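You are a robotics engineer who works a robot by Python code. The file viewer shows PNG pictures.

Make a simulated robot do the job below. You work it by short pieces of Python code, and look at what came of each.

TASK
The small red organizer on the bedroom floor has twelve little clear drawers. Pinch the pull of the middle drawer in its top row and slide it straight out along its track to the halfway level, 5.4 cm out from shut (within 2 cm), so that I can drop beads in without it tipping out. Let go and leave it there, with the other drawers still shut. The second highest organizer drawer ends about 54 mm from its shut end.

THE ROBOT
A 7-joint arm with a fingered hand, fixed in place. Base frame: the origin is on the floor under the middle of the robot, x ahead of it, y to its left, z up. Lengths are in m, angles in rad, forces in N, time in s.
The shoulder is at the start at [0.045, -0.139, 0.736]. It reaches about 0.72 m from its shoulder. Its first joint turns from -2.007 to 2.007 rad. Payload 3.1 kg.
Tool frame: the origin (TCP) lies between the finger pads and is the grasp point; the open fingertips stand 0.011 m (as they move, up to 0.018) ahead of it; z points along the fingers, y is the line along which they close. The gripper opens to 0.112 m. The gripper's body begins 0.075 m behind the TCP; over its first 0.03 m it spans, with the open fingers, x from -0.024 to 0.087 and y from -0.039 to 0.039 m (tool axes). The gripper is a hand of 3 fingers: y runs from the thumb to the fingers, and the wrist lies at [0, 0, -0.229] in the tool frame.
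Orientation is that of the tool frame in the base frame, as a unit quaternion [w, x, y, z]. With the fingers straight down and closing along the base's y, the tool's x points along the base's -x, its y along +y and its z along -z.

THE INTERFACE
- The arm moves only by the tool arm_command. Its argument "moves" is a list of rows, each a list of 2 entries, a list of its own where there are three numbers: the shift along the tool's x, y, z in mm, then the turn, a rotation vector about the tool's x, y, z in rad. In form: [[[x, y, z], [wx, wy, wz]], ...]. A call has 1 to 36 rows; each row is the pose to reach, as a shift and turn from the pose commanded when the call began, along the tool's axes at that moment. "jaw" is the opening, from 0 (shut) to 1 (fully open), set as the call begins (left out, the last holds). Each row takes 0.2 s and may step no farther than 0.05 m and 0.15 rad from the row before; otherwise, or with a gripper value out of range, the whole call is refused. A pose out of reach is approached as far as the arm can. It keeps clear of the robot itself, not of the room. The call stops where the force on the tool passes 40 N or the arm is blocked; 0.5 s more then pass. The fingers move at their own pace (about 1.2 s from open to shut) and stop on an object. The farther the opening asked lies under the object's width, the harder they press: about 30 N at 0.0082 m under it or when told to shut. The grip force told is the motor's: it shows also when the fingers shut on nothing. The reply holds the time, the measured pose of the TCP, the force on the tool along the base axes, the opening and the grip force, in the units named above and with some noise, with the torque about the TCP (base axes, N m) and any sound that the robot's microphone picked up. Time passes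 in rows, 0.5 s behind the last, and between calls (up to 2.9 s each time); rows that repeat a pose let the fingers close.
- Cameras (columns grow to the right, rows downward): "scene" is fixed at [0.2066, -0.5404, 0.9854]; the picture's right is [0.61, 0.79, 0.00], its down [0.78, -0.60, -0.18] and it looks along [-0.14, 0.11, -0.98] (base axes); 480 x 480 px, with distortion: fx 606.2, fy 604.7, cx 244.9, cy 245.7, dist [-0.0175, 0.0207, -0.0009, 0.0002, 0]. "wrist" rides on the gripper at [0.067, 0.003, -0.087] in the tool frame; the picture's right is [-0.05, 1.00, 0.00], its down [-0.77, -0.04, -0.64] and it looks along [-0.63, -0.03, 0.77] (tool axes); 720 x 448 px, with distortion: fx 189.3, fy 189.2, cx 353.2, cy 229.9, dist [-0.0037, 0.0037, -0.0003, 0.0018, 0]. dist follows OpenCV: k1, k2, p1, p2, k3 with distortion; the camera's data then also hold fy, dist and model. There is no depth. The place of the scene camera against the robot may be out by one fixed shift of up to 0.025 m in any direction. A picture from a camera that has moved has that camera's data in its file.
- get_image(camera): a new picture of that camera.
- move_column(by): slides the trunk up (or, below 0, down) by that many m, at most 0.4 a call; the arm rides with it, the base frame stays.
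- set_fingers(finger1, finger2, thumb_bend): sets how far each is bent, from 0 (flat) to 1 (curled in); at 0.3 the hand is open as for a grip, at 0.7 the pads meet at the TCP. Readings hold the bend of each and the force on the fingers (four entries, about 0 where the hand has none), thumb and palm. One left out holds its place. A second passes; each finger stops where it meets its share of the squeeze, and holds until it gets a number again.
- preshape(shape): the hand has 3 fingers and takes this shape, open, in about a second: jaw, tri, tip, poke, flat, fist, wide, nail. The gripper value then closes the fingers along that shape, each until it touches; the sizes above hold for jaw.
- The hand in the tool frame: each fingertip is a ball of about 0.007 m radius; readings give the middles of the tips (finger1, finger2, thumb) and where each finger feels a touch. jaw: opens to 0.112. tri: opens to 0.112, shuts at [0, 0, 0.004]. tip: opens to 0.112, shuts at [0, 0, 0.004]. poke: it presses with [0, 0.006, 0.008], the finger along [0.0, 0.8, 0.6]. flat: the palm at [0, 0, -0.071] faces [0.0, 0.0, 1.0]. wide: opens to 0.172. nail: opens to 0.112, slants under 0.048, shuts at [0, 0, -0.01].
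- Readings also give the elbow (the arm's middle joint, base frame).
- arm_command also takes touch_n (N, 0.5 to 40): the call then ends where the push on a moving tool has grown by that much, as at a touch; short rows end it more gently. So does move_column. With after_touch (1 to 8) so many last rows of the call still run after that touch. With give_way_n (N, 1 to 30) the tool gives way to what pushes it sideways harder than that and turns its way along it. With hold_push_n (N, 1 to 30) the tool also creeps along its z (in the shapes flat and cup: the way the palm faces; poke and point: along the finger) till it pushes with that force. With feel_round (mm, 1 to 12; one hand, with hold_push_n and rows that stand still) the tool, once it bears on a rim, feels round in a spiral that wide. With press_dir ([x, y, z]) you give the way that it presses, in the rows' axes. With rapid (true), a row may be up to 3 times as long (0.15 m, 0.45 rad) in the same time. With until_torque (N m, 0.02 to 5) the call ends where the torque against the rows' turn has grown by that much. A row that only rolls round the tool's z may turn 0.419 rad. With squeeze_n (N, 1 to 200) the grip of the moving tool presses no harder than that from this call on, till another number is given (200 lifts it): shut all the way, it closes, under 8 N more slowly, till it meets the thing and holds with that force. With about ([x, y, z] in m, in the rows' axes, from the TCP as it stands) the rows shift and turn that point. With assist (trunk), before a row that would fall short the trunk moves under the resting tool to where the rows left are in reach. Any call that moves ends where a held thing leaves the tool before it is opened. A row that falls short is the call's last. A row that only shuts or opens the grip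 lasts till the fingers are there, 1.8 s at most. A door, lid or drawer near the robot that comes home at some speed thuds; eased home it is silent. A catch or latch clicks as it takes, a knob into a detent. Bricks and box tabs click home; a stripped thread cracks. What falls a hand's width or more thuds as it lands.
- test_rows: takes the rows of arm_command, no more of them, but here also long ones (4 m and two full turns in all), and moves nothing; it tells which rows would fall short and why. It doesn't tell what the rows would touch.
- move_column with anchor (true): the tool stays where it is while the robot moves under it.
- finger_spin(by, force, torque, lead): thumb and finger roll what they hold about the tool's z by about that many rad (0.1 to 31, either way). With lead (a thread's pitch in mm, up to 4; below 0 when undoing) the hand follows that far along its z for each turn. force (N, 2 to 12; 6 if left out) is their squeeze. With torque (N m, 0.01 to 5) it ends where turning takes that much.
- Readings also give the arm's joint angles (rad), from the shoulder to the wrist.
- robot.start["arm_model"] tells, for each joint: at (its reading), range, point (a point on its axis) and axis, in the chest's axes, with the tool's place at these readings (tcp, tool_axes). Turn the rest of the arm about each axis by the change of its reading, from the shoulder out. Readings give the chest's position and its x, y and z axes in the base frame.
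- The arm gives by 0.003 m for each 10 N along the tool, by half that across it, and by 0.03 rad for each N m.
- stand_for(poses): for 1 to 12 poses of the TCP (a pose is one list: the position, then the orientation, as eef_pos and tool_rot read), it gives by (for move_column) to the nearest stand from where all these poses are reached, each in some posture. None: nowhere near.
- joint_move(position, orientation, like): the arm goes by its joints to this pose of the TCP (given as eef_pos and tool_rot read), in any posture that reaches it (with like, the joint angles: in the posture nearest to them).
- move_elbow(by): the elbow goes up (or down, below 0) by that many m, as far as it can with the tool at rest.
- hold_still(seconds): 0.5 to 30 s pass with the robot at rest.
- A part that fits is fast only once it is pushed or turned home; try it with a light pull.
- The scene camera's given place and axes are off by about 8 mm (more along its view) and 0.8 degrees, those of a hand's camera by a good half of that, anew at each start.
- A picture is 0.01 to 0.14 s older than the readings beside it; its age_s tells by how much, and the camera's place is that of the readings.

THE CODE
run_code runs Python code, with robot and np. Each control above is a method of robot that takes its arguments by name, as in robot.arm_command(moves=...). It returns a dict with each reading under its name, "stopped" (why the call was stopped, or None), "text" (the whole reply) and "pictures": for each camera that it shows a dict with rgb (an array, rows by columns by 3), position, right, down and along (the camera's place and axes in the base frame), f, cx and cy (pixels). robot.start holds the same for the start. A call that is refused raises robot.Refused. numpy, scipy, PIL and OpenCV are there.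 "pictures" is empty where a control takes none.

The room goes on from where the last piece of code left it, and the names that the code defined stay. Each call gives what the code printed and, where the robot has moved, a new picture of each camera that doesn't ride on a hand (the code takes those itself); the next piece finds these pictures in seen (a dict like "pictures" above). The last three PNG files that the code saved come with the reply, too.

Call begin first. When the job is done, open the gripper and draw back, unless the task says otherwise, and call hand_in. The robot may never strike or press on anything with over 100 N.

Request:
begin()

```text
The code runs in /workdir/runs/start0.
time: 0.0
eef_pos: [-0.0316, -0.3641, 0.424]
tool_rot: [0.001, 0.0, 1.0, 0.0]
ft_force: [0.9, -0.3, -0.5]
moment: [0.01, -0.02, -0.03]
grip_width: 0.112
grasp_force: 0.0
shape: jaw
bend: [0.3, 0.3, 0.3]
finger forces: [0.0, 0.0, 0.0, 0.0, 0.0, 0.0]
fingertips: [[0.0102, 0.0614, 0.0051], [-0.0101, 0.0616, 0.0053], [0.0003, -0.063, 0.0033]]
joint angles: [1.677, 0.225, 0.883, 2.257, 0.81, 0.0, 1.998]
elbow: [-0.0207, -0.3311, 0.8804]
trunk travel left (down, up): [-0.333, 0.657]
chest position: [-0.0017, 0.0, 0.7559]
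chest axes: [[1.0, 0.0002, 0.0014], [-0.0002, 1.0, 0.0015], [-0.0014, -0.0015, 1.0]]
at 0 s; pictures: scene
```

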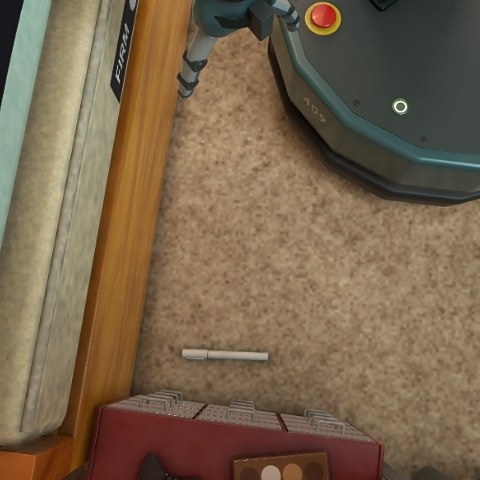

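```python
import numpy as np, cv2
from PIL import Image
s=robot.start
for k,v in s.items():
    if k!='pictures': print(k,v)
for k,v in s['pictures'].items():
    print(k,{a:b for a,b in v.items() if a!='rgb'})
r=robot.get_image(camera='wrist')
print(r.keys())
p=r['pictures']['wrist']
print({a:b for a,b in p.items() if a!='rgb'})
Image.fromarray(p['rgb']).save('w.png')
Image.fromarray(s['pictures']['scene']['rgb']).resize((1200,1200),Image.BICUBIC).save('s.png')
```

```text
stopped None
text time: 0.0
eef_pos: [-0.0316, -0.3641, 0.424]
tool_rot: [0.001, 0.0, 1.0, 0.0]
ft_force: [0.9, -0.3, -0.5]
moment: [0.01, -0.02, -0.03]
grip_width: 0.112
grasp_force: 0.0
shape: jaw
bend: [0.3, 0.3, 0.3]
finger forces: [0.0, 0.0, 0.0, 0.0, 0.0, 0.0]
fingertips: [[0.0102, 0.0614, 0.0051], [-0.0101, 0.0616, 0.0053], [0.0003, -0.063, 0.0033]]
joint angles: [1.677, 0.225, 0.883, 2.257, 0.81, 0.0, 1.998]
elbow: [-0.0207, -0.3311, 0.8804]
trunk travel left (down, up): [-0.333, 0.657]
chest position: [-0.0017, 0.0, 0.7559]
chest axes: [[1.0, 0.0002, 0.0014], [-0.0002, 1.0, 0.0015], [-0.0014, -0.0015, 1.0]]
time 0.0
eef_pos [-0.0316, -0.3641, 0.424]
tool_rot [0.001, 0.0, 1.0, 0.0]
ft_force [0.9, -0.3, -0.5]
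moment [0.01, -0.02, -0.03]
grip_width 0.112
grasp_force 0.0
shape jaw
bend [0.3, 0.3, 0.3]
finger forces [0.0, 0.0, 0.0, 0.0, 0.0, 0.0]
fingertips [[0.0102, 0.0614, 0.0051], [-0.0101, 0.0616, 0.0053], [0.0003, -0.063, 0.0033]]
joint angles [1.677, 0.225, 0.883, 2.257, 0.81, 0.0, 1.998]
elbow [-0.0207, -0.3311, 0.8804]
trunk travel left (down, up) [-0.333, 0.657]
chest position [-0.0017, 0.0, 0.7559]
chest axes [[1.0, 0.0002, 0.0014], [-0.0002, 1.0, 0.0015], [-0.0014, -0.0015, 1.0]]
arm_model {'at': [1.67691, 0.22602, 0.88366, 2.25723, 0.81018, -0.00017, 1.9991], 'range': [[-1.95477, 1.95477], [-2.35619, 2.35619], [-0.31416, 2.70526], [0.03491, 2.56563], [-2.86234, 2.86234], [-2.00713, 2.00713], [-3.00197, 3.00197]], 'point': [[0.0609, 0.001, -0.1], [0.0462, -0.1381, -0.0197], [0.0462, -0.1381, 0.0003], [-0.0198, -0.33, 0.1242], [-0.0308, -0.3618, 0.0516], [-0.0311, -0.3621, -0.1029], [-0.0312, -0.3623, -0.1729]], 'axis': [[-0.0014, -0.0015, -1.0], [-0.0014, -0.0015, -1.0], [0.9454, -0.3259, -0.0008], [0.9454, -0.3259, -0.0008], [-0.0016, -0.0022, -1.0], [0.4157, -0.9095, 0.0013], [-0.0017, -0.0022, -1.0]], 'slides': [False, False, False, False, False, False, False], 'tcp': [-0.0315, -0.3626, -0.3316], 'tool_axes': [[-1.0, -0.0003, 0.0018], [-0.0003, 1.0, -0.0022], [-0.0017, -0.0022, -1.0]]}
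scene {'position': array([ 0.2066, -0.5404,  0.9854]), 'right': array([0.6094, 0.7929, 0.    ]), 'down': array([ 0.7799, -0.5994, -0.1801]), 'along': array([-0.1428,  0.1097, -0.9837]), 'f': 606.2, 'cx': 244.9, 'cy': 245.7, 'fy': 604.7, 'dist': array([-0.0175,  0.0207, -0.0009,  0.0002,  0.    ]), 'model': 'radial', 'age_s': 0.107}
wrist {'position': array([-0.101 , -0.3605,  0.5101]), 'right': array([0.0458, 0.9989, 0.0012]), 'down': array([ 0.7709, -0.0362,  0.6358]), 'along': array([ 0.6353, -0.0282, -0.7718]), 'f': 189.3, 'cx': 353.2, 'cy': 229.9, 'fy': 189.2, 'dist': array([-0.0037,  0.0037, -0.0003,  0.0018,  0.    ]), 'model': 'radial', 'age_s': 0.099}
dict_keys(['stopped', 'text', 'taken', 'pictures'])
{'position': array([-0.101 , -0.3605,  0.5101]), 'right': array([0.0458, 0.9989, 0.0012]), 'down': array([ 0.7709, -0.0362,  0.6358]), 'along': array([ 0.6353, -0.0282, -0.7718]), 'f': 189.3, 'cx': 353.2, 'cy': 229.9, 'fy': 189.2, 'dist': array([-0.0037,  0.0037, -0.0003,  0.0018,  0.    ]), 'model': 'radial', 'age_s': 0.099}
at 0 s; pictures: w.png, s.png
```

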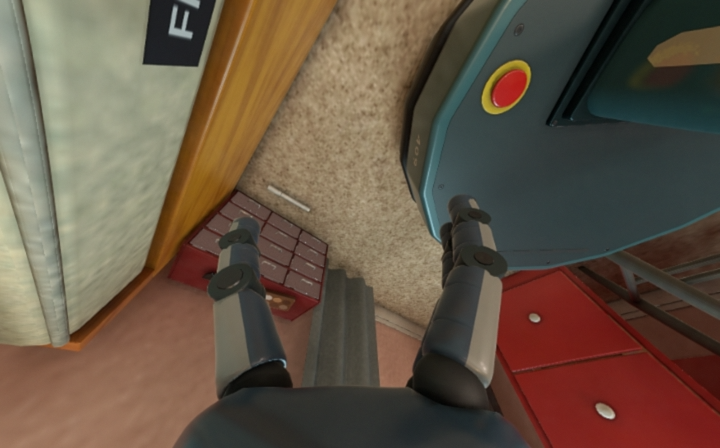

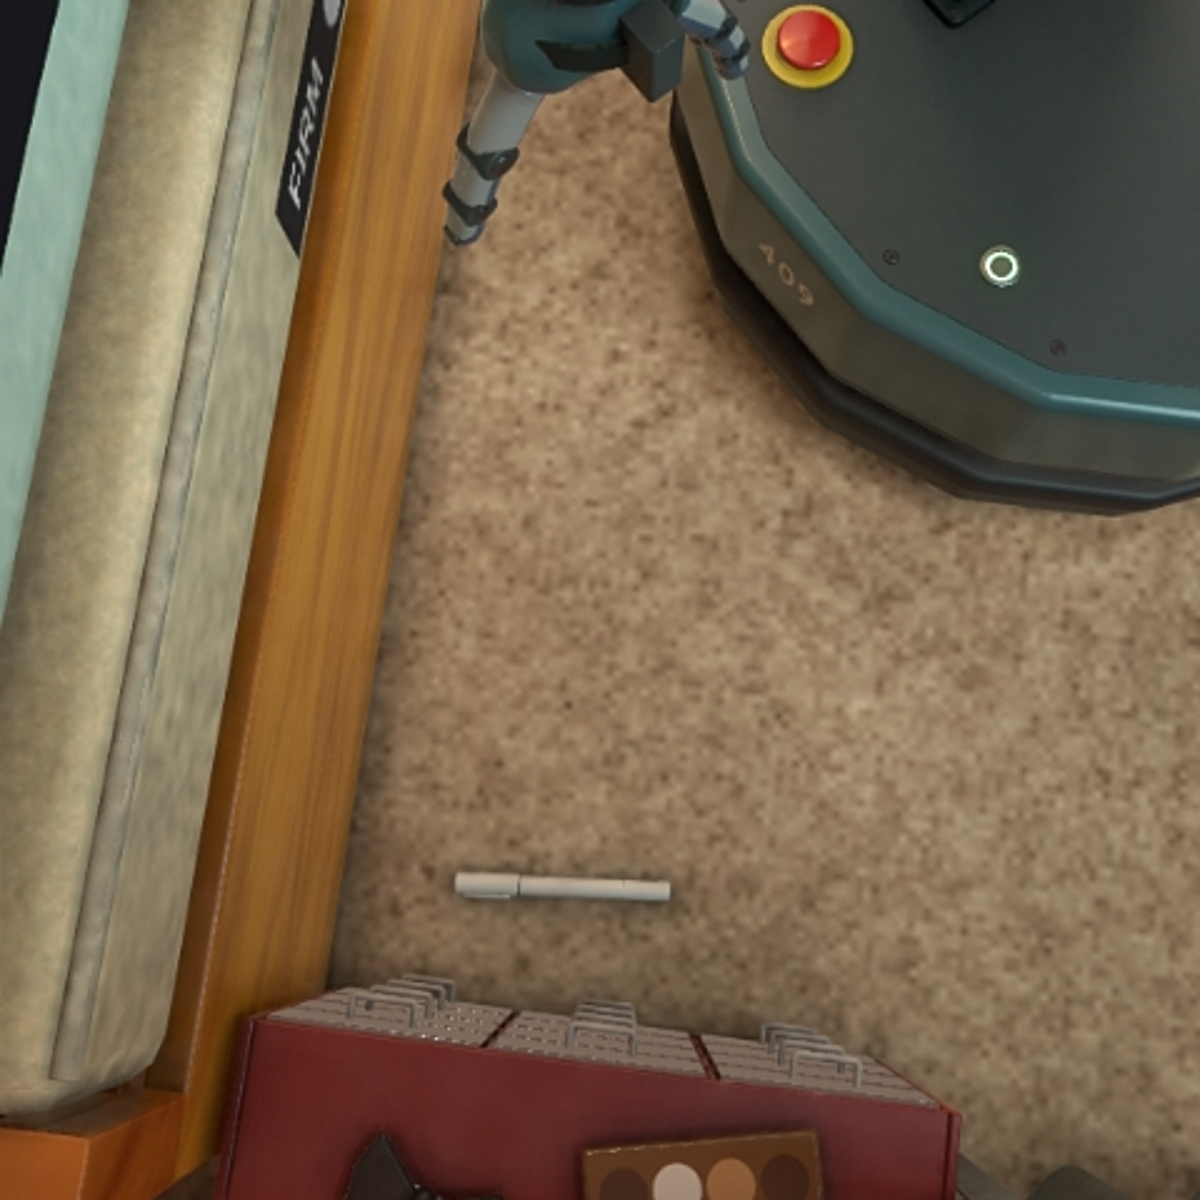

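```python
from scipy.spatial.transform import Rotation as Rot
np.set_printoptions(precision=4,suppress=True)
def K(p): return np.array([[p['f'],0,p['cx']],[0,p.get('fy',p['f']),p['cy']],[0,0,1.]])
def ray(p,u,v):
    x,y=cv2.undistortPoints(np.array([[[u,v]]],float),K(p),np.array(p['dist'],float))[0,0]
    d=p['right']*x+p['down']*y+p['along']
    return np.array(p['position']),d/np.linalg.norm(d)
def proj(p,X):
    X=np.atleast_2d(X)-p['position']
    C=np.stack([X@p['right'],X@p['down'],X@p['along']],1)
    return cv2.projectPoints(C,np.zeros(3),np.zeros(3),K(p),np.array(p['dist'],float))[0][:,0]
def tri(obs):
    A=np.zeros((3,3));b=np.zeros(3);rs=[]
    for p,u,v in obs:
        o,d=ray(p,u,v);M=np.eye(3)-np.outer(d,d);A+=M;b+=M@o;rs.append((o,M))
    X=np.linalg.solve(A,b)
    return X,[round(float(np.linalg.norm(M@(X-o))),4) for o,M in rs]
def onz(p,u,v,z):
    o,d=ray(p,u,v);return o+d*(z-o[2])/d[2]
def crop(p,box,k,name):
    im=Image.fromarray(p['rgb']).crop(box);im=im.resize((im.width*k,im.height*k),Image.BICUBIC);im.save(name)
S0=s['pictures']['scene'];W0=p
crop(W0,(160,170,360,330),6,'w.png')
crop(S0,(80,370,400,480),5,'s.png')
print(tri([(S0,100,406),(W0,186,243)]))
print(tri([(S0,383,445),(W0,320,300)]))
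print(tri([(S0,138,395),(W0,236,189)]))
print(tri([(S0,350,425),(W0,328,243)]))
print(tri([(S0,182,354),(W0,268,187)]))
print(tri([(S0,268,356),(W0,311,210)]))
```

```text
(array([ 0.1479, -0.715 ,  0.2297]), [0.0013, 0.0013])
(array([ 0.3918, -0.4751,  0.2218]), [0.0026, 0.0026])
(array([ 0.1481, -0.7152,  0.0009]), [0.005, 0.005])
(array([ 0.3937, -0.4763, -0.0159]), [0.0029, 0.0029])
(array([ 0.1418, -0.6188,  0.0052]), [0.0014, 0.0014])
(array([ 0.2288, -0.5107,  0.0012]), [0.0002, 0.0002])
at 0 s; pictures: w.png, s.png
```

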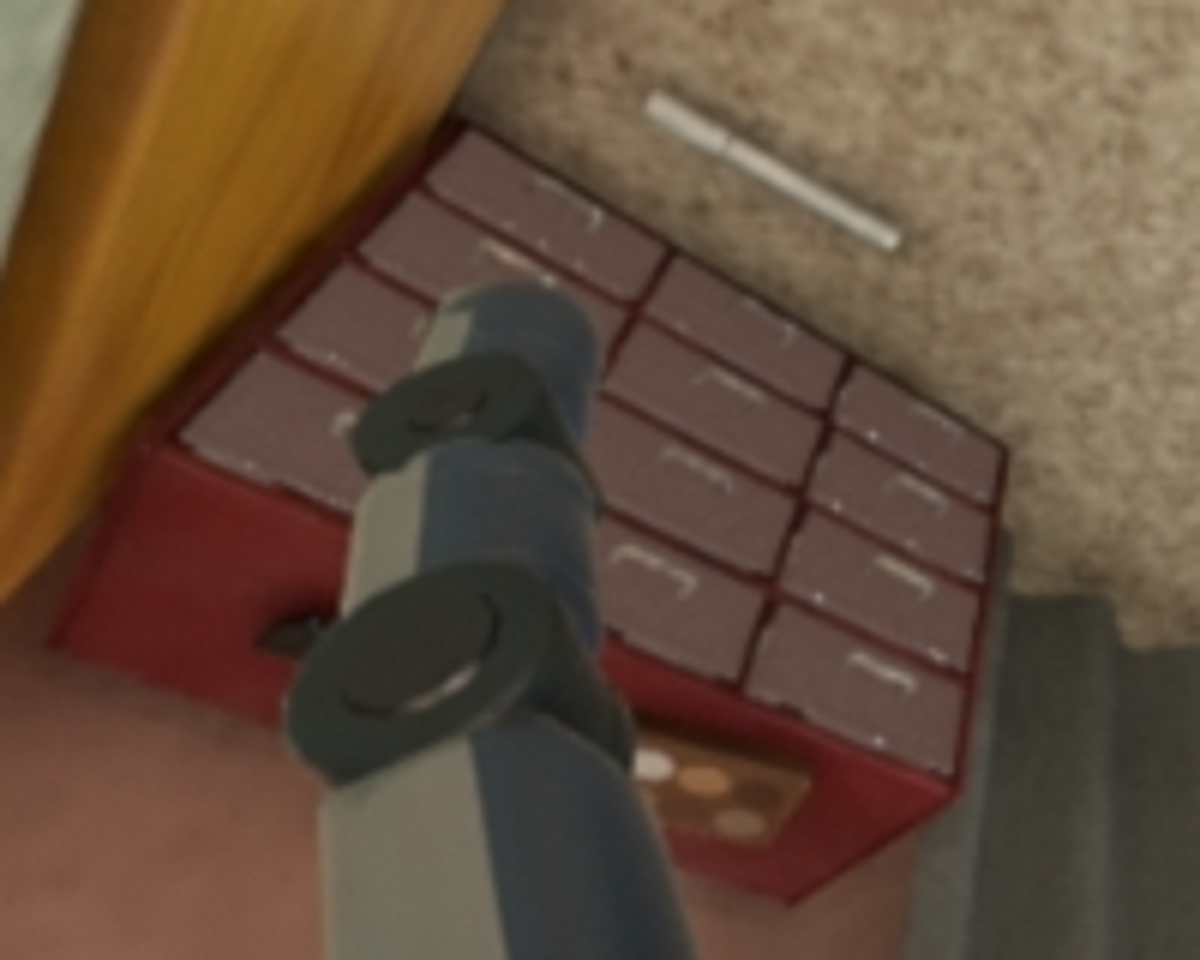

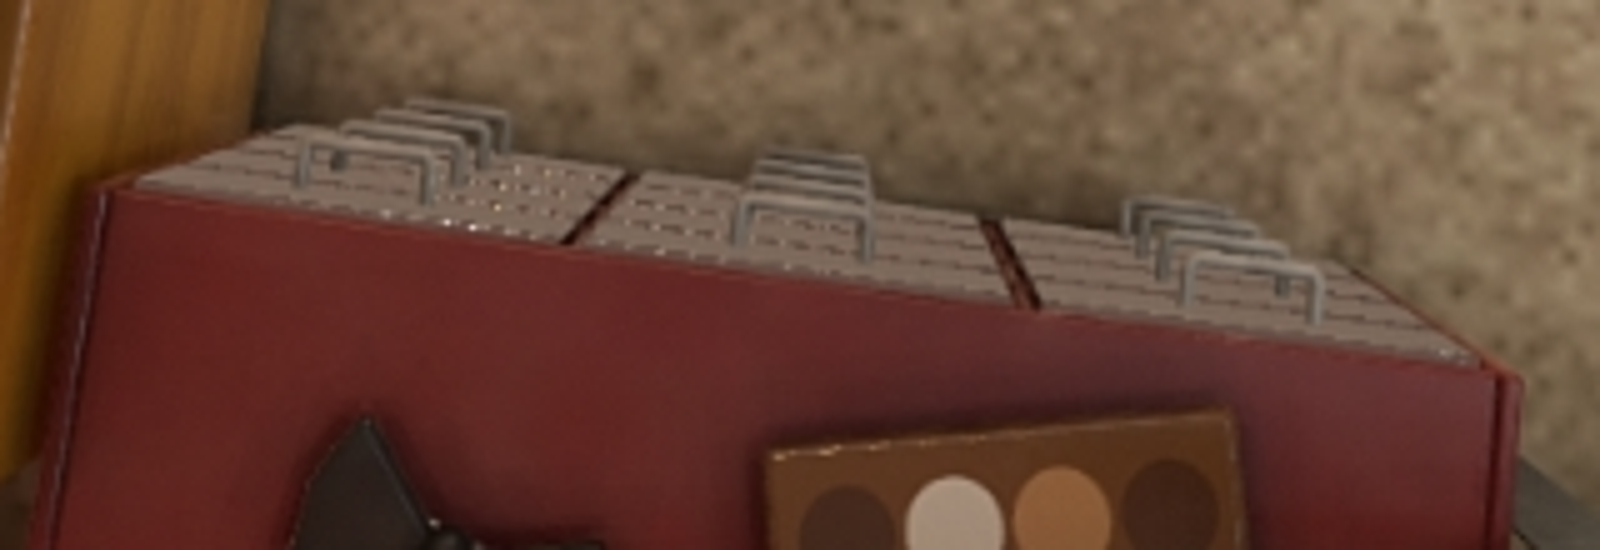

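```python
for uv in [(135,390),(160,200),(185,60)]: print('bed foot',onz(S0,*uv,0))
for uv in [(268,60),(285,110),(325,165),(385,198),(445,205)]: 
    X=onz(S0,*uv,0.03);print('base',X,np.hypot(*X[:2]))
print('estop',tri([(S0,323,15),(W0,510,88)]))
print('pull',tri([(S0,80+805/5,370+203/5),(W0,160+660/6,170+555/6)]))
t=np.array([0.713,0.701,0]);t/=np.linalg.norm(t);n=np.array([-t[1],t[0],0]);up=np.array([0,0,1.])
def quat(R): 
    q=Rot.from_matrix(R).as_quat();return [float(q[3]),float(q[0]),float(q[1]),float(q[2])]
def Rq(q): return Rot.from_quat([q[1],q[2],q[3],q[0]]).as_matrix()
def ori(tilt,mode):
    a=np.radians(tilt);z=-n*np.cos(a)-up*np.sin(a)
    if mode=='camR': x=t
    elif mode=='camL': x=-t
    elif mode=='camU': x=up*np.cos(a)-n*np.sin(a)
    return np.stack([x,np.cross(z,x),z],1)
P=np.array([0.26,-0.585,0.195])
for mode in ['camR','camL','camU']:
  for tilt in [0,15,30]:
    q=quat(ori(tilt,mode))
    r=robot.stand_for(poses=[list(map(float,P+n*d))+q for d in [0,0.055,0.11]])
    print(mode,tilt,r['text'])
```

```text
bed foot [ 0.1423 -0.7109  0.    ]
bed foot [-0.0851 -0.4958  0.    ]
bed foot [-0.2634 -0.3117  0.    ]
base [-0.1631 -0.2068  0.03  ] 0.263403234640086
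base [-0.0745 -0.2399  0.03  ] 0.25117981390291744
base [ 0.041  -0.2472  0.03  ] 0.25059136612874094
base [ 0.1441 -0.205   0.03  ] 0.25058924827359674
base [ 0.2126 -0.1351  0.03  ] 0.2519482849025256
estop (array([-0.0815, -0.1904,  0.2551]), [0.0019, 0.0019])
pull (array([ 0.257 , -0.5866,  0.1936]), [0.0009, 0.0009])
camR 0 by: -0.3
camR 15 by: -0.3
camR 30 by: -0.2
camL 0 by: -0.3
camL 15 by: -0.3
camL 30 by: -0.2
camU 0 by: -0.3
camU 15 by: -0.3
camU 30 by: -0.2
at 0 s; pictures: scene
```

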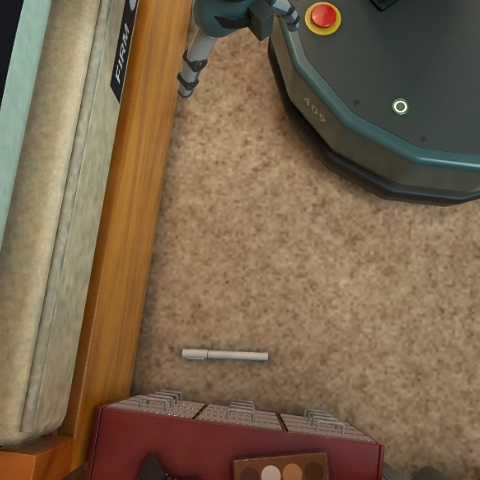

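```python
def show(r):
    print(r['text'])
    global last
    last=r
    return r
def pose(r=None):
    r=r or last
    return np.array(r['eef_pos']),Rq(r['tool_rot'])
def rows_to(X,R,step=0.03,astep=0.1,frm=None):
    X0,R0=frm or pose()
    d=R0.T@(np.array(X)-X0);w=Rot.from_matrix(R0.T@R).as_rotvec()
    N=max(1,int(np.ceil(max(np.linalg.norm(d)/step,np.linalg.norm(w)/astep))))
    return [[list(map(float,d*1000*i/N)),list(map(float,w*i/N))] for i in range(1,N+1)]
last=s
P=np.array([0.257,-0.5866,0.194])
X=P+n*0.13+up*0.22
R=ori(60,'camL')
print(X)
print(robot.test_rows(moves=rows_to(X,R))['text'])
print('tag',tri([(S0,118,103),(W0,199,66)]))
```

```text
[ 0.1659 -0.4939  0.414 ]
every row is in reach
fingertips at the last pose, as now bent (base frame): [[0.122, -0.464, 0.378], [0.136, -0.45, 0.378], [0.205, -0.533, 0.441]]
tag (array([-0.1129, -0.4792,  0.3196]), [0.0023, 0.0023])
at 0 s; pictures: scene
```

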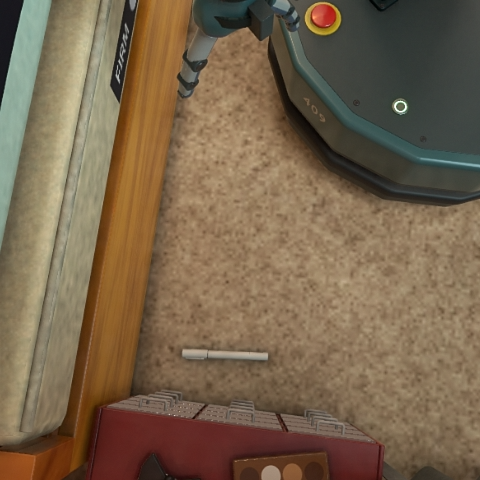

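```python
r=show(robot.arm_command(moves=rows_to(X,R,0.02,0.07)))
def wr(name='w.png',k=2):
    p=robot.get_image(camera='wrist')['pictures']['wrist']
    im=Image.fromarray(p['rgb']);im.resize((im.width*k,im.height*k),Image.BICUBIC).save(name);return p
W1=wr()
```

```text
time: 3.4
eef_pos: [0.1653, -0.4943, 0.4138]
tool_rot: [0.098, -0.366, 0.894, -0.239]
ft_force: [0.7, 1.1, -0.7]
moment: [0.02, -0.01, -0.03]
grip_width: 0.112
grasp_force: 0.1
shape: jaw
bend: [0.3, 0.3, 0.3]
finger forces: [0.0, 0.0, 0.0, 0.1, 0.1, 0.2]
fingertips: [[0.0102, 0.0614, 0.0051], [-0.0101, 0.0616, 0.0053], [0.0003, -0.063, 0.0033]]
joint angles: [0.449, 1.401, 1.241, 1.435, 1.201, 0.483, 0.99]
elbow: [0.1214, -0.2827, 0.8016]
joints allow a turn about the tool's z of: [2.793, -4.887]
trunk travel left (down, up): [-0.333, 0.657]
chest position: [-0.0008, -0.001, 0.7562]
chest axes: [[1.0, 0.0, -0.0001], [0.0, 1.0, 0.0012], [0.0001, -0.0012, 1.0]]
at 3 s; pictures: scene, w.png
```

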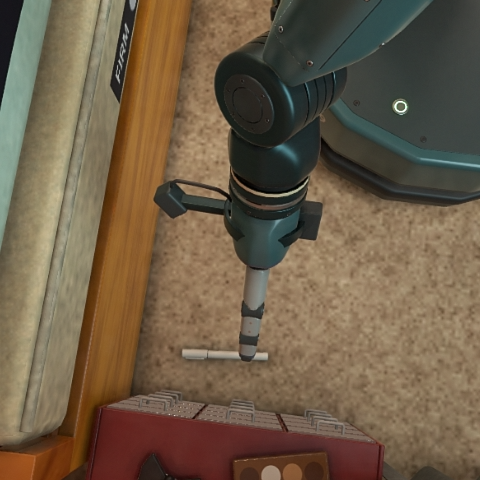

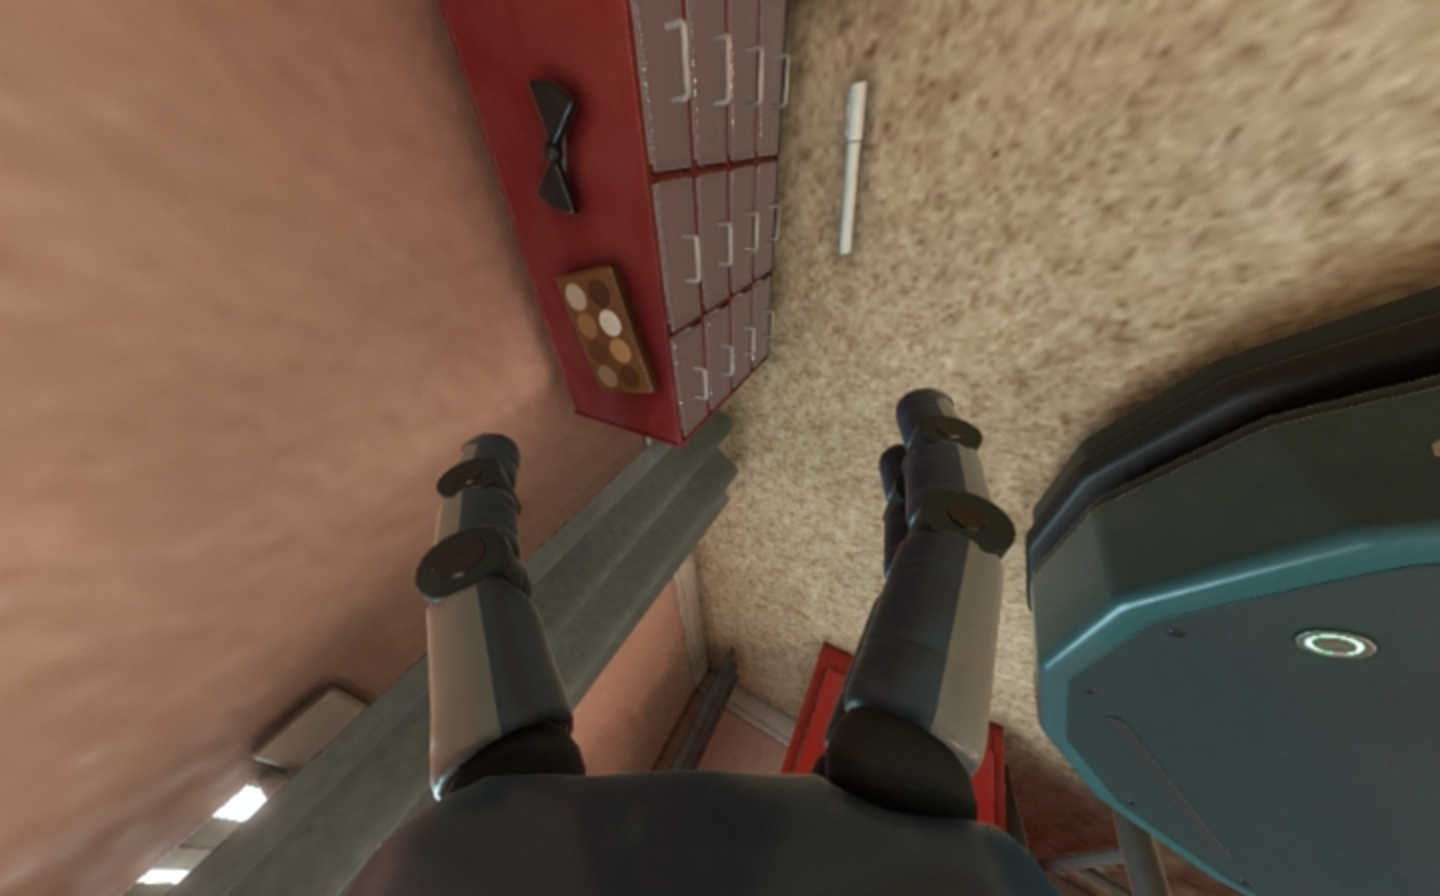

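```python
r=show(robot.move_column(by=-0.13))
W2=wr('w2.png')
r=robot.preshape(shape='tip');print(r['fingertips'],r['grip_width'])
z0=[[[0,0,0],[0,0,0]]]
for j in [0.3,0.2,0.1]:
    r=robot.arm_command(moves=z0*4,jaw=j);print(j,r['fingertips'],r['grip_width'],r['bend'])
last=r
W3=wr()
```

```text
time: 6.0
eef_pos: [0.1646, -0.4949, 0.2836]
tool_rot: [0.096, -0.367, 0.894, -0.239]
ft_force: [-0.6, 0.5, 0.6]
moment: [-0.02, 0.04, 0.03]
grip_width: 0.112
grasp_force: 0.1
shape: jaw
bend: [0.3, 0.3, 0.3]
finger forces: [0.0, 0.1, 0.1, 0.0, 0.1, 0.0]
fingertips: [[0.0102, 0.0614, 0.0051], [-0.0101, 0.0616, 0.0053], [0.0003, -0.063, 0.0033]]
joint angles: [0.449, 1.401, 1.244, 1.431, 1.203, 0.483, 0.99]
elbow: [0.1224, -0.2853, 0.6705]
trunk travel left (down, up): [-0.203, 0.787]
chest position: [-0.0002, -0.0002, 0.6259]
chest axes: [[1.0, 0.0, 0.0], [0.0, 1.0, 0.0012], [0.0, -0.0012, 1.0]]
[[0.0102, 0.0614, 0.0051], [-0.0101, 0.0616, 0.0053], [0.0003, -0.063, 0.0033]] 0.112
0.3 [[0.0099, 0.0231, 0.0033], [-0.0099, 0.0229, 0.0029], [0.0, -0.0245, 0.0038]] 0.0329 [0.59, 0.59, 0.58]
0.2 [[0.0097, 0.0171, 0.0043], [-0.0099, 0.0174, 0.0051], [-0.0002, -0.0178, 0.004]] 0.0198 [0.62, 0.62, 0.63]
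0.1 [[0.0097, 0.0122, 0.004], [-0.0101, 0.0116, 0.0045], [0.0002, -0.0128, 0.0037]] 0.0114 [0.66, 0.66, 0.66]
at 12 s; pictures: scene, w2.png, w.png
```

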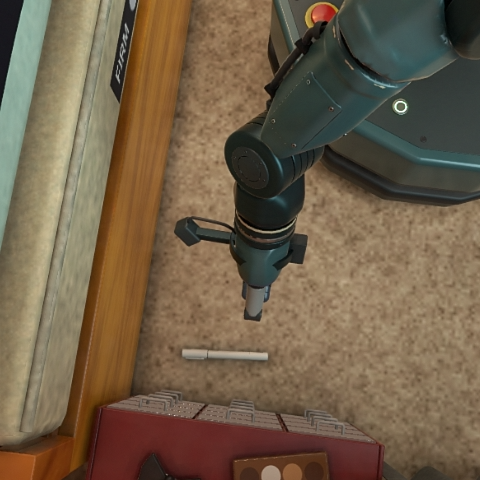

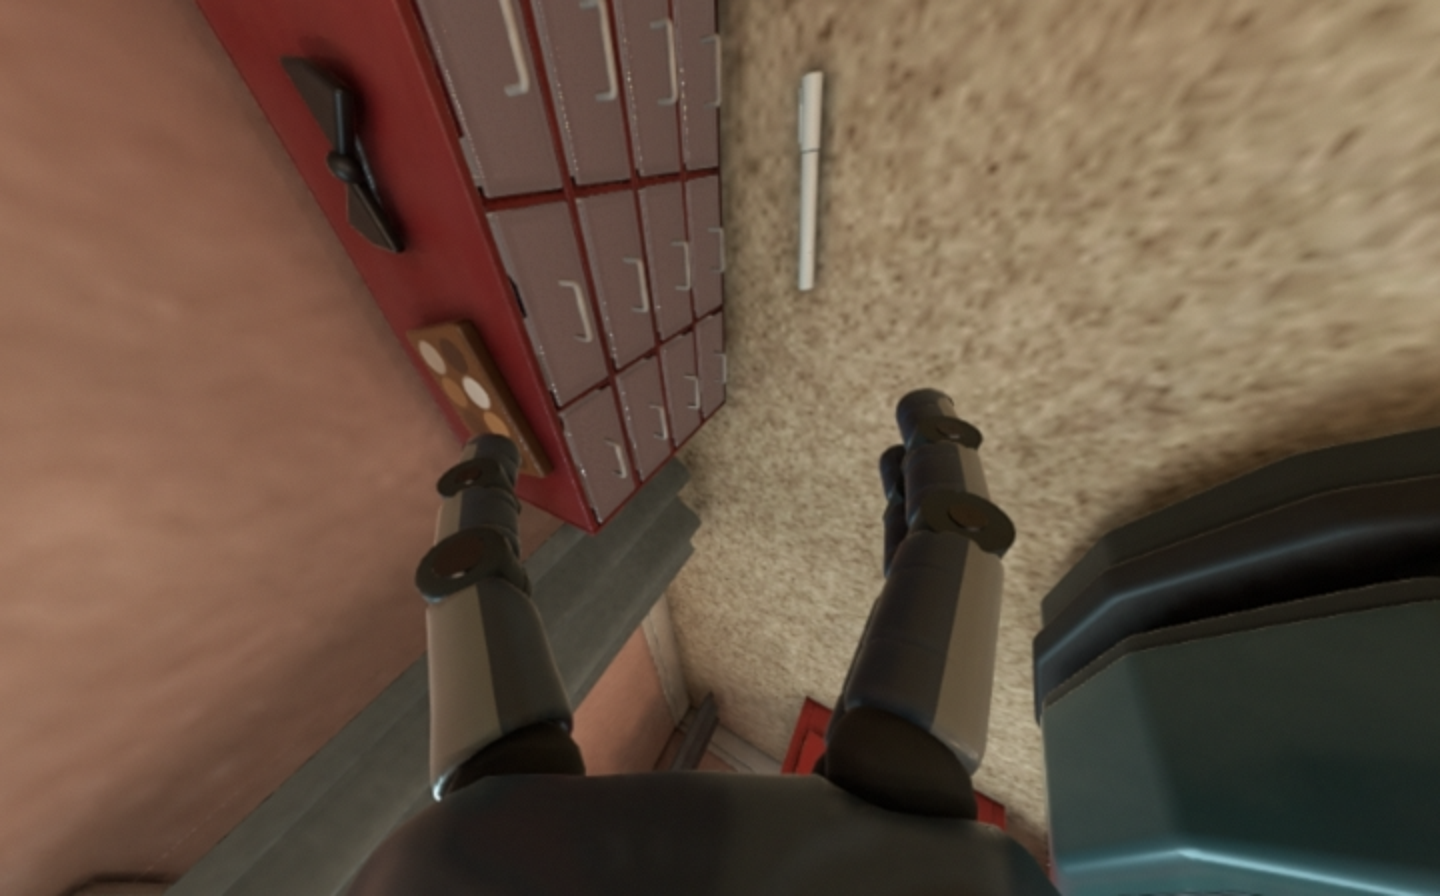

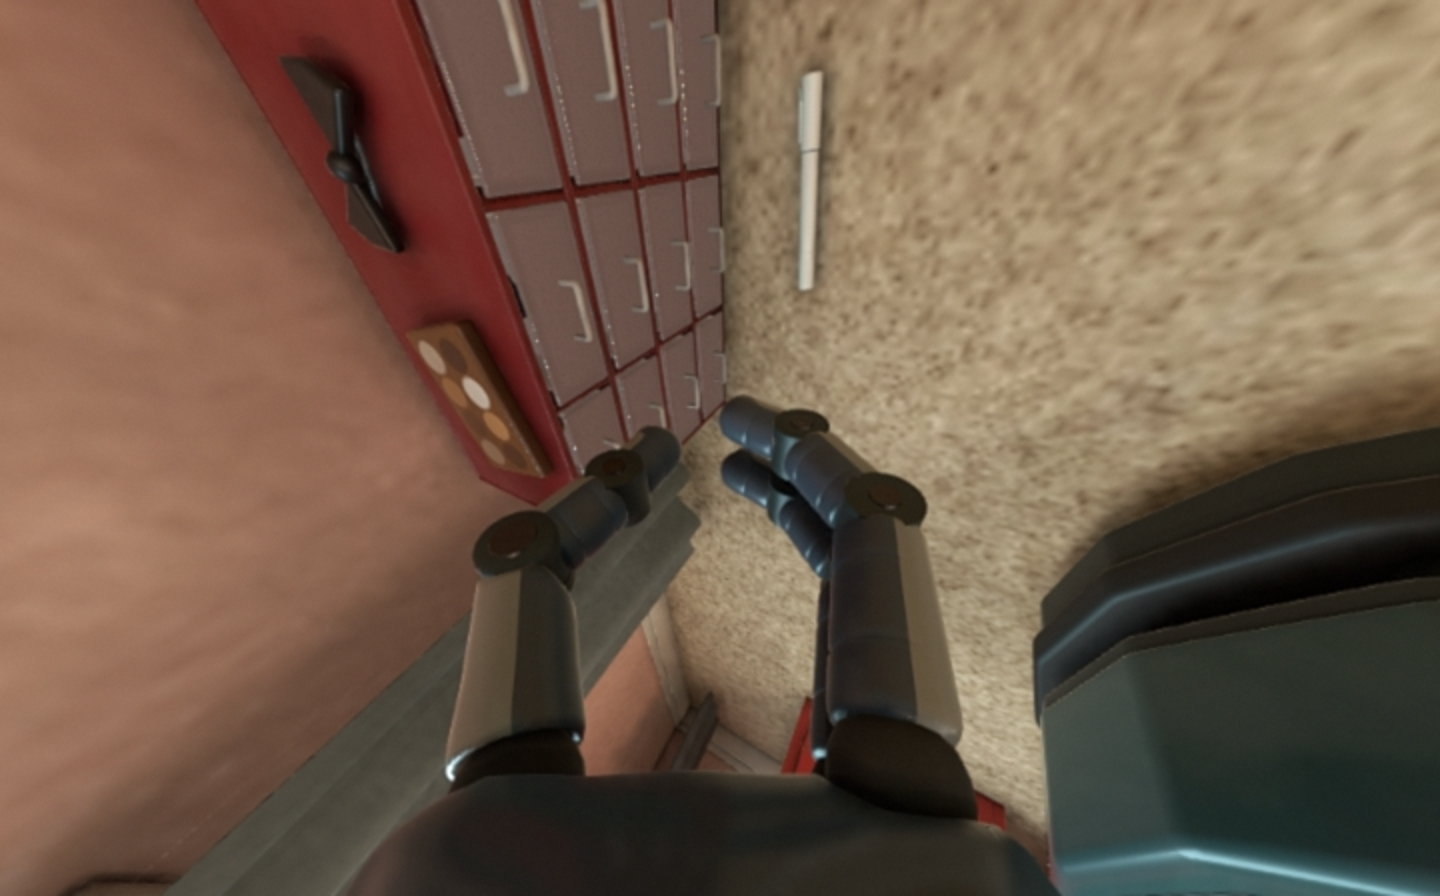

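```python
r=robot.arm_command(moves=z0*3,jaw=0.25);last=r
r=robot.move_column(by=-0.10,anchor=True);last=r;print(r['stopped'],r['eef_pos'],r['joint angles'],r['elbow'])
X=P+n*0.08+up*0.07;R=ori(10,'camL')
rows=rows_to(X,R,0.02,0.07)
print(robot.test_rows(moves=rows)['text'])
```

```text
None [0.1651, -0.495, 0.2839] [0.496, 1.351, 0.883, 1.656, 0.988, 0.543, 1.239] [0.1285, -0.259, 0.6516]
every row is in reach
fingertips at the last pose, as now bent (base frame): [[0.194, -0.536, 0.243], [0.208, -0.522, 0.243], [0.206, -0.534, 0.285]]
at 16 s; pictures: scene
```

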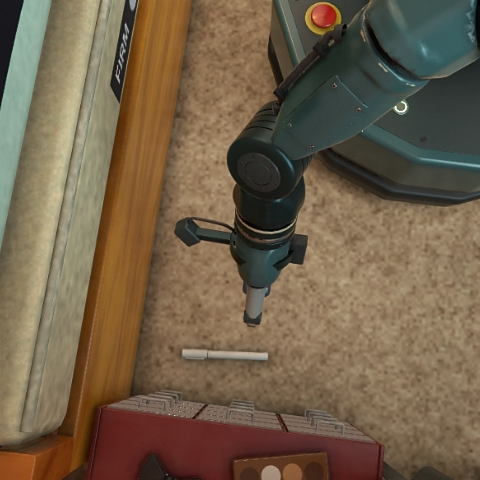

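```python
r=show(robot.arm_command(moves=rows))
W4=wr()
```

```text
time: 18.8
eef_pos: [0.2008, -0.5293, 0.2652]
tool_rot: [0.245, -0.288, 0.71, -0.594]
ft_force: [-0.6, -0.3, -0.3]
moment: [0.0, 0.01, -0.01]
grip_width: 0.0275
grasp_force: 0.1
shape: tip
bend: [0.6, 0.6, 0.6]
finger forces: [0.0, 0.0, 0.0, 0.0, 0.0, 0.1]
fingertips: [[0.0098, 0.0213, 0.0047], [-0.0104, 0.0208, 0.0047], [0.0008, -0.0215, 0.0047]]
joint angles: [0.339, 1.669, 1.541, 1.204, 1.836, 1.272, 0.391]
elbow: [0.0922, -0.2586, 0.4983]
joints allow a turn about the tool's z of: [2.967, -4.014]
trunk travel left (down, up): [-0.103, 0.887]
chest position: [0.0001, -0.0006, 0.5273]
chest axes: [[1.0, 0.0, 0.0001], [0.0, 1.0, 0.001], [-0.0001, -0.001, 1.0]]
at 19 s; pictures: scene, w.png
```

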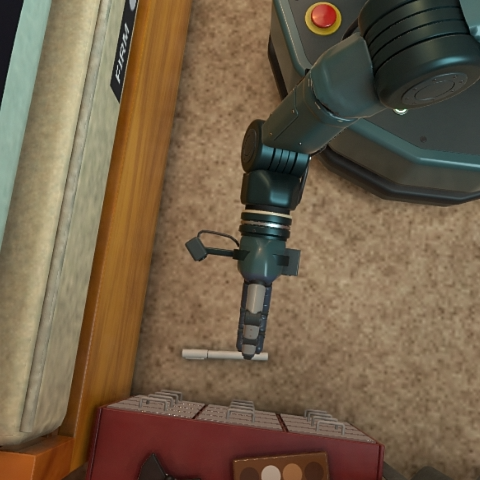

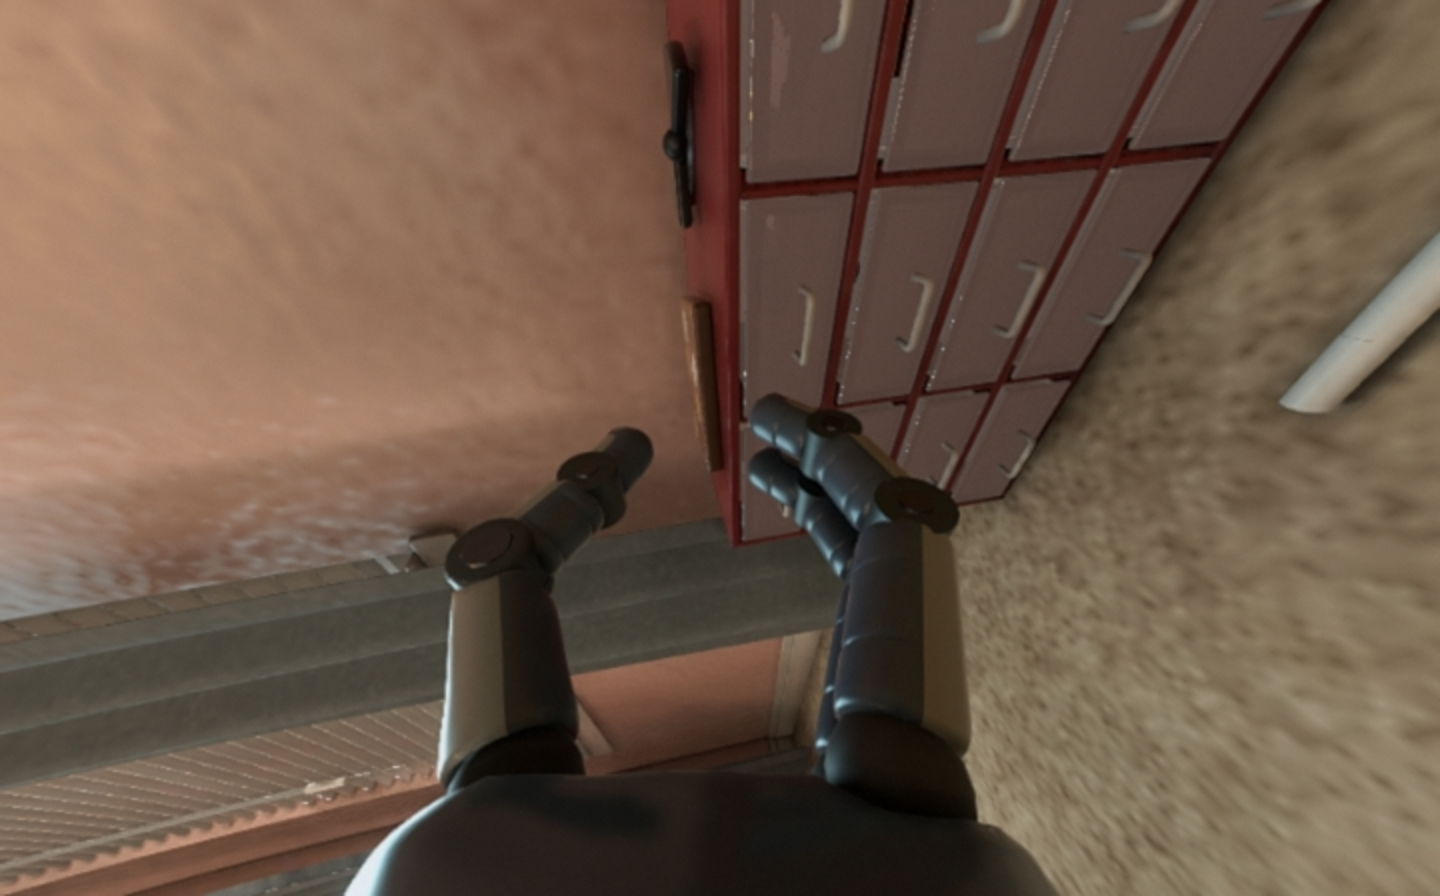

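```python
r=robot.move_column(by=-0.065);last=r;print(r['stopped'],r['eef_pos'],r['joint angles'],r['elbow'])
W5=wr('w2.png')
X=P+n*0.04+up*0.005
rows=rows_to(X,R,0.01,0.07)
r=show(robot.arm_command(moves=rows,touch_n=3))
W6=wr()
```

```text
None [0.2001, -0.5279, 0.1987] [0.319, 1.684, 1.531, 1.204, 1.836, 1.265, 0.403] [0.0912, -0.2587, 0.4364]
time: 22.5
eef_pos: [0.2291, -0.559, 0.1986]
tool_rot: [0.244, -0.289, 0.708, -0.597]
ft_force: [0.2, 0.3, -0.1]
moment: [-0.02, -0.02, -0.01]
grip_width: 0.0275
grasp_force: 0.1
shape: tip
bend: [0.6, 0.6, 0.6]
finger forces: [0.0, 0.0, 0.0, 0.0, 0.0, 0.0]
fingertips: [[0.0098, 0.0213, 0.0047], [-0.0104, 0.0208, 0.0047], [0.0008, -0.0215, 0.0047]]
joint angles: [0.365, 1.538, 1.576, 1.096, 1.918, 1.213, 0.445]
elbow: [0.1151, -0.2714, 0.4269]
joints allow a turn about the tool's z of: [2.967, -4.014]
trunk travel left (down, up): [-0.038, 0.952]
chest position: [-0.0003, -0.0002, 0.4593]
chest axes: [[1.0, 0.0, 0.0], [0.0, 1.0, 0.0011], [0.0, -0.0011, 1.0]]
at 22 s; pictures: scene, w2.png, w.png
```

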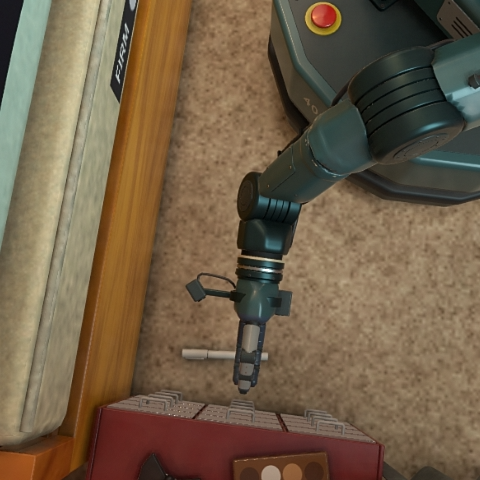

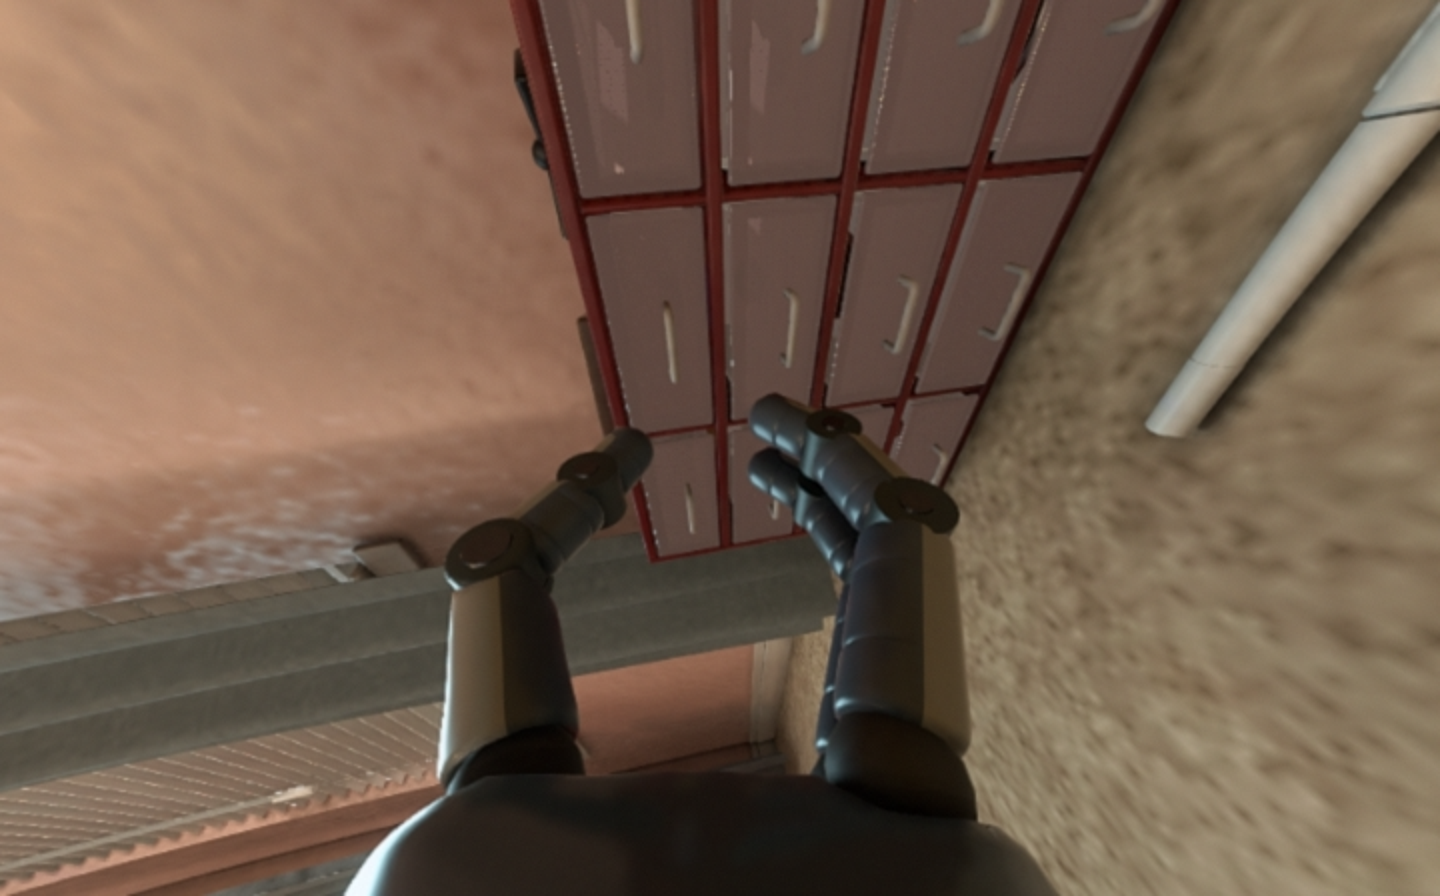

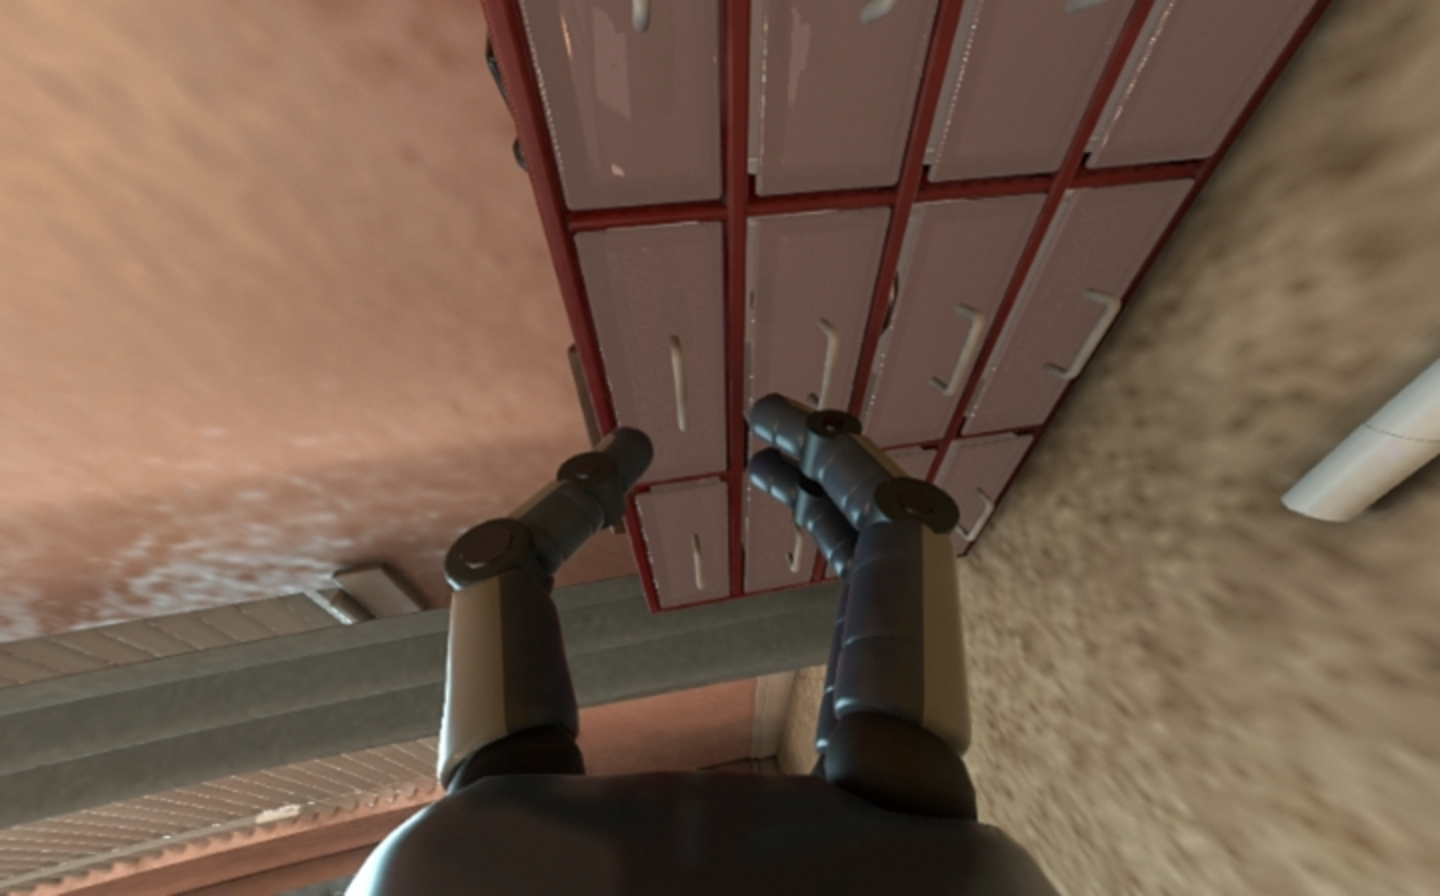

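```python
S1=seen['scene']
def panel(items,k=10,h=35,name='z.png',marks=None):
    ims=[]
    for p,(u,v) in items:
        b=(int(u-h),int(v-h),int(u+h),int(v+h))
        im=np.array(Image.fromarray(p['rgb']).crop(b).resize((2*h*k,2*h*k),Image.BICUBIC)).astype(float)
        im=np.clip(im*1.5,0,255).astype(np.uint8).copy()
        for g in range(b[0]//10*10+10,b[2],10):
            x=int((g-b[0]+.5)*k);cv2.line(im,(x,0),(x,10),(255,255,0),1);cv2.putText(im,str(g),(x-12,24),0,.45,(255,255,0),1)
        for g in range(b[1]//10*10+10,b[3],10):
            y=int((g-b[1]+.5)*k);cv2.line(im,(0,y),(10,y),(255,255,0),1);cv2.putText(im,str(g),(12,y+5),0,.45,(255,255,0),1)
        if marks is not None:
            for uu,vv in proj(p,marks): cv2.circle(im,(int((uu-b[0]+.5)*k),int((vv-b[1]+.5)*k)),3,(0,255,0),-1)
        ims.append(im);print(b)
    Image.fromarray(np.hstack(ims)).save(name)
panel([(W2,(288,155)),(W4,(402,163))],name='z1.png')
panel([(W5,(335,170)),(W6,(340,192))],name='z2.png')
panel([(S1,(243,400)),(W1,(346,130))],name='z3.png')
```

```text
(253, 120, 323, 190)
(367, 128, 437, 198)
(300, 135, 370, 205)
(305, 157, 375, 227)
(208, 365, 278, 435)
(311, 95, 381, 165)
at 22 s; pictures: z1.png, z2.png, z3.png
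```

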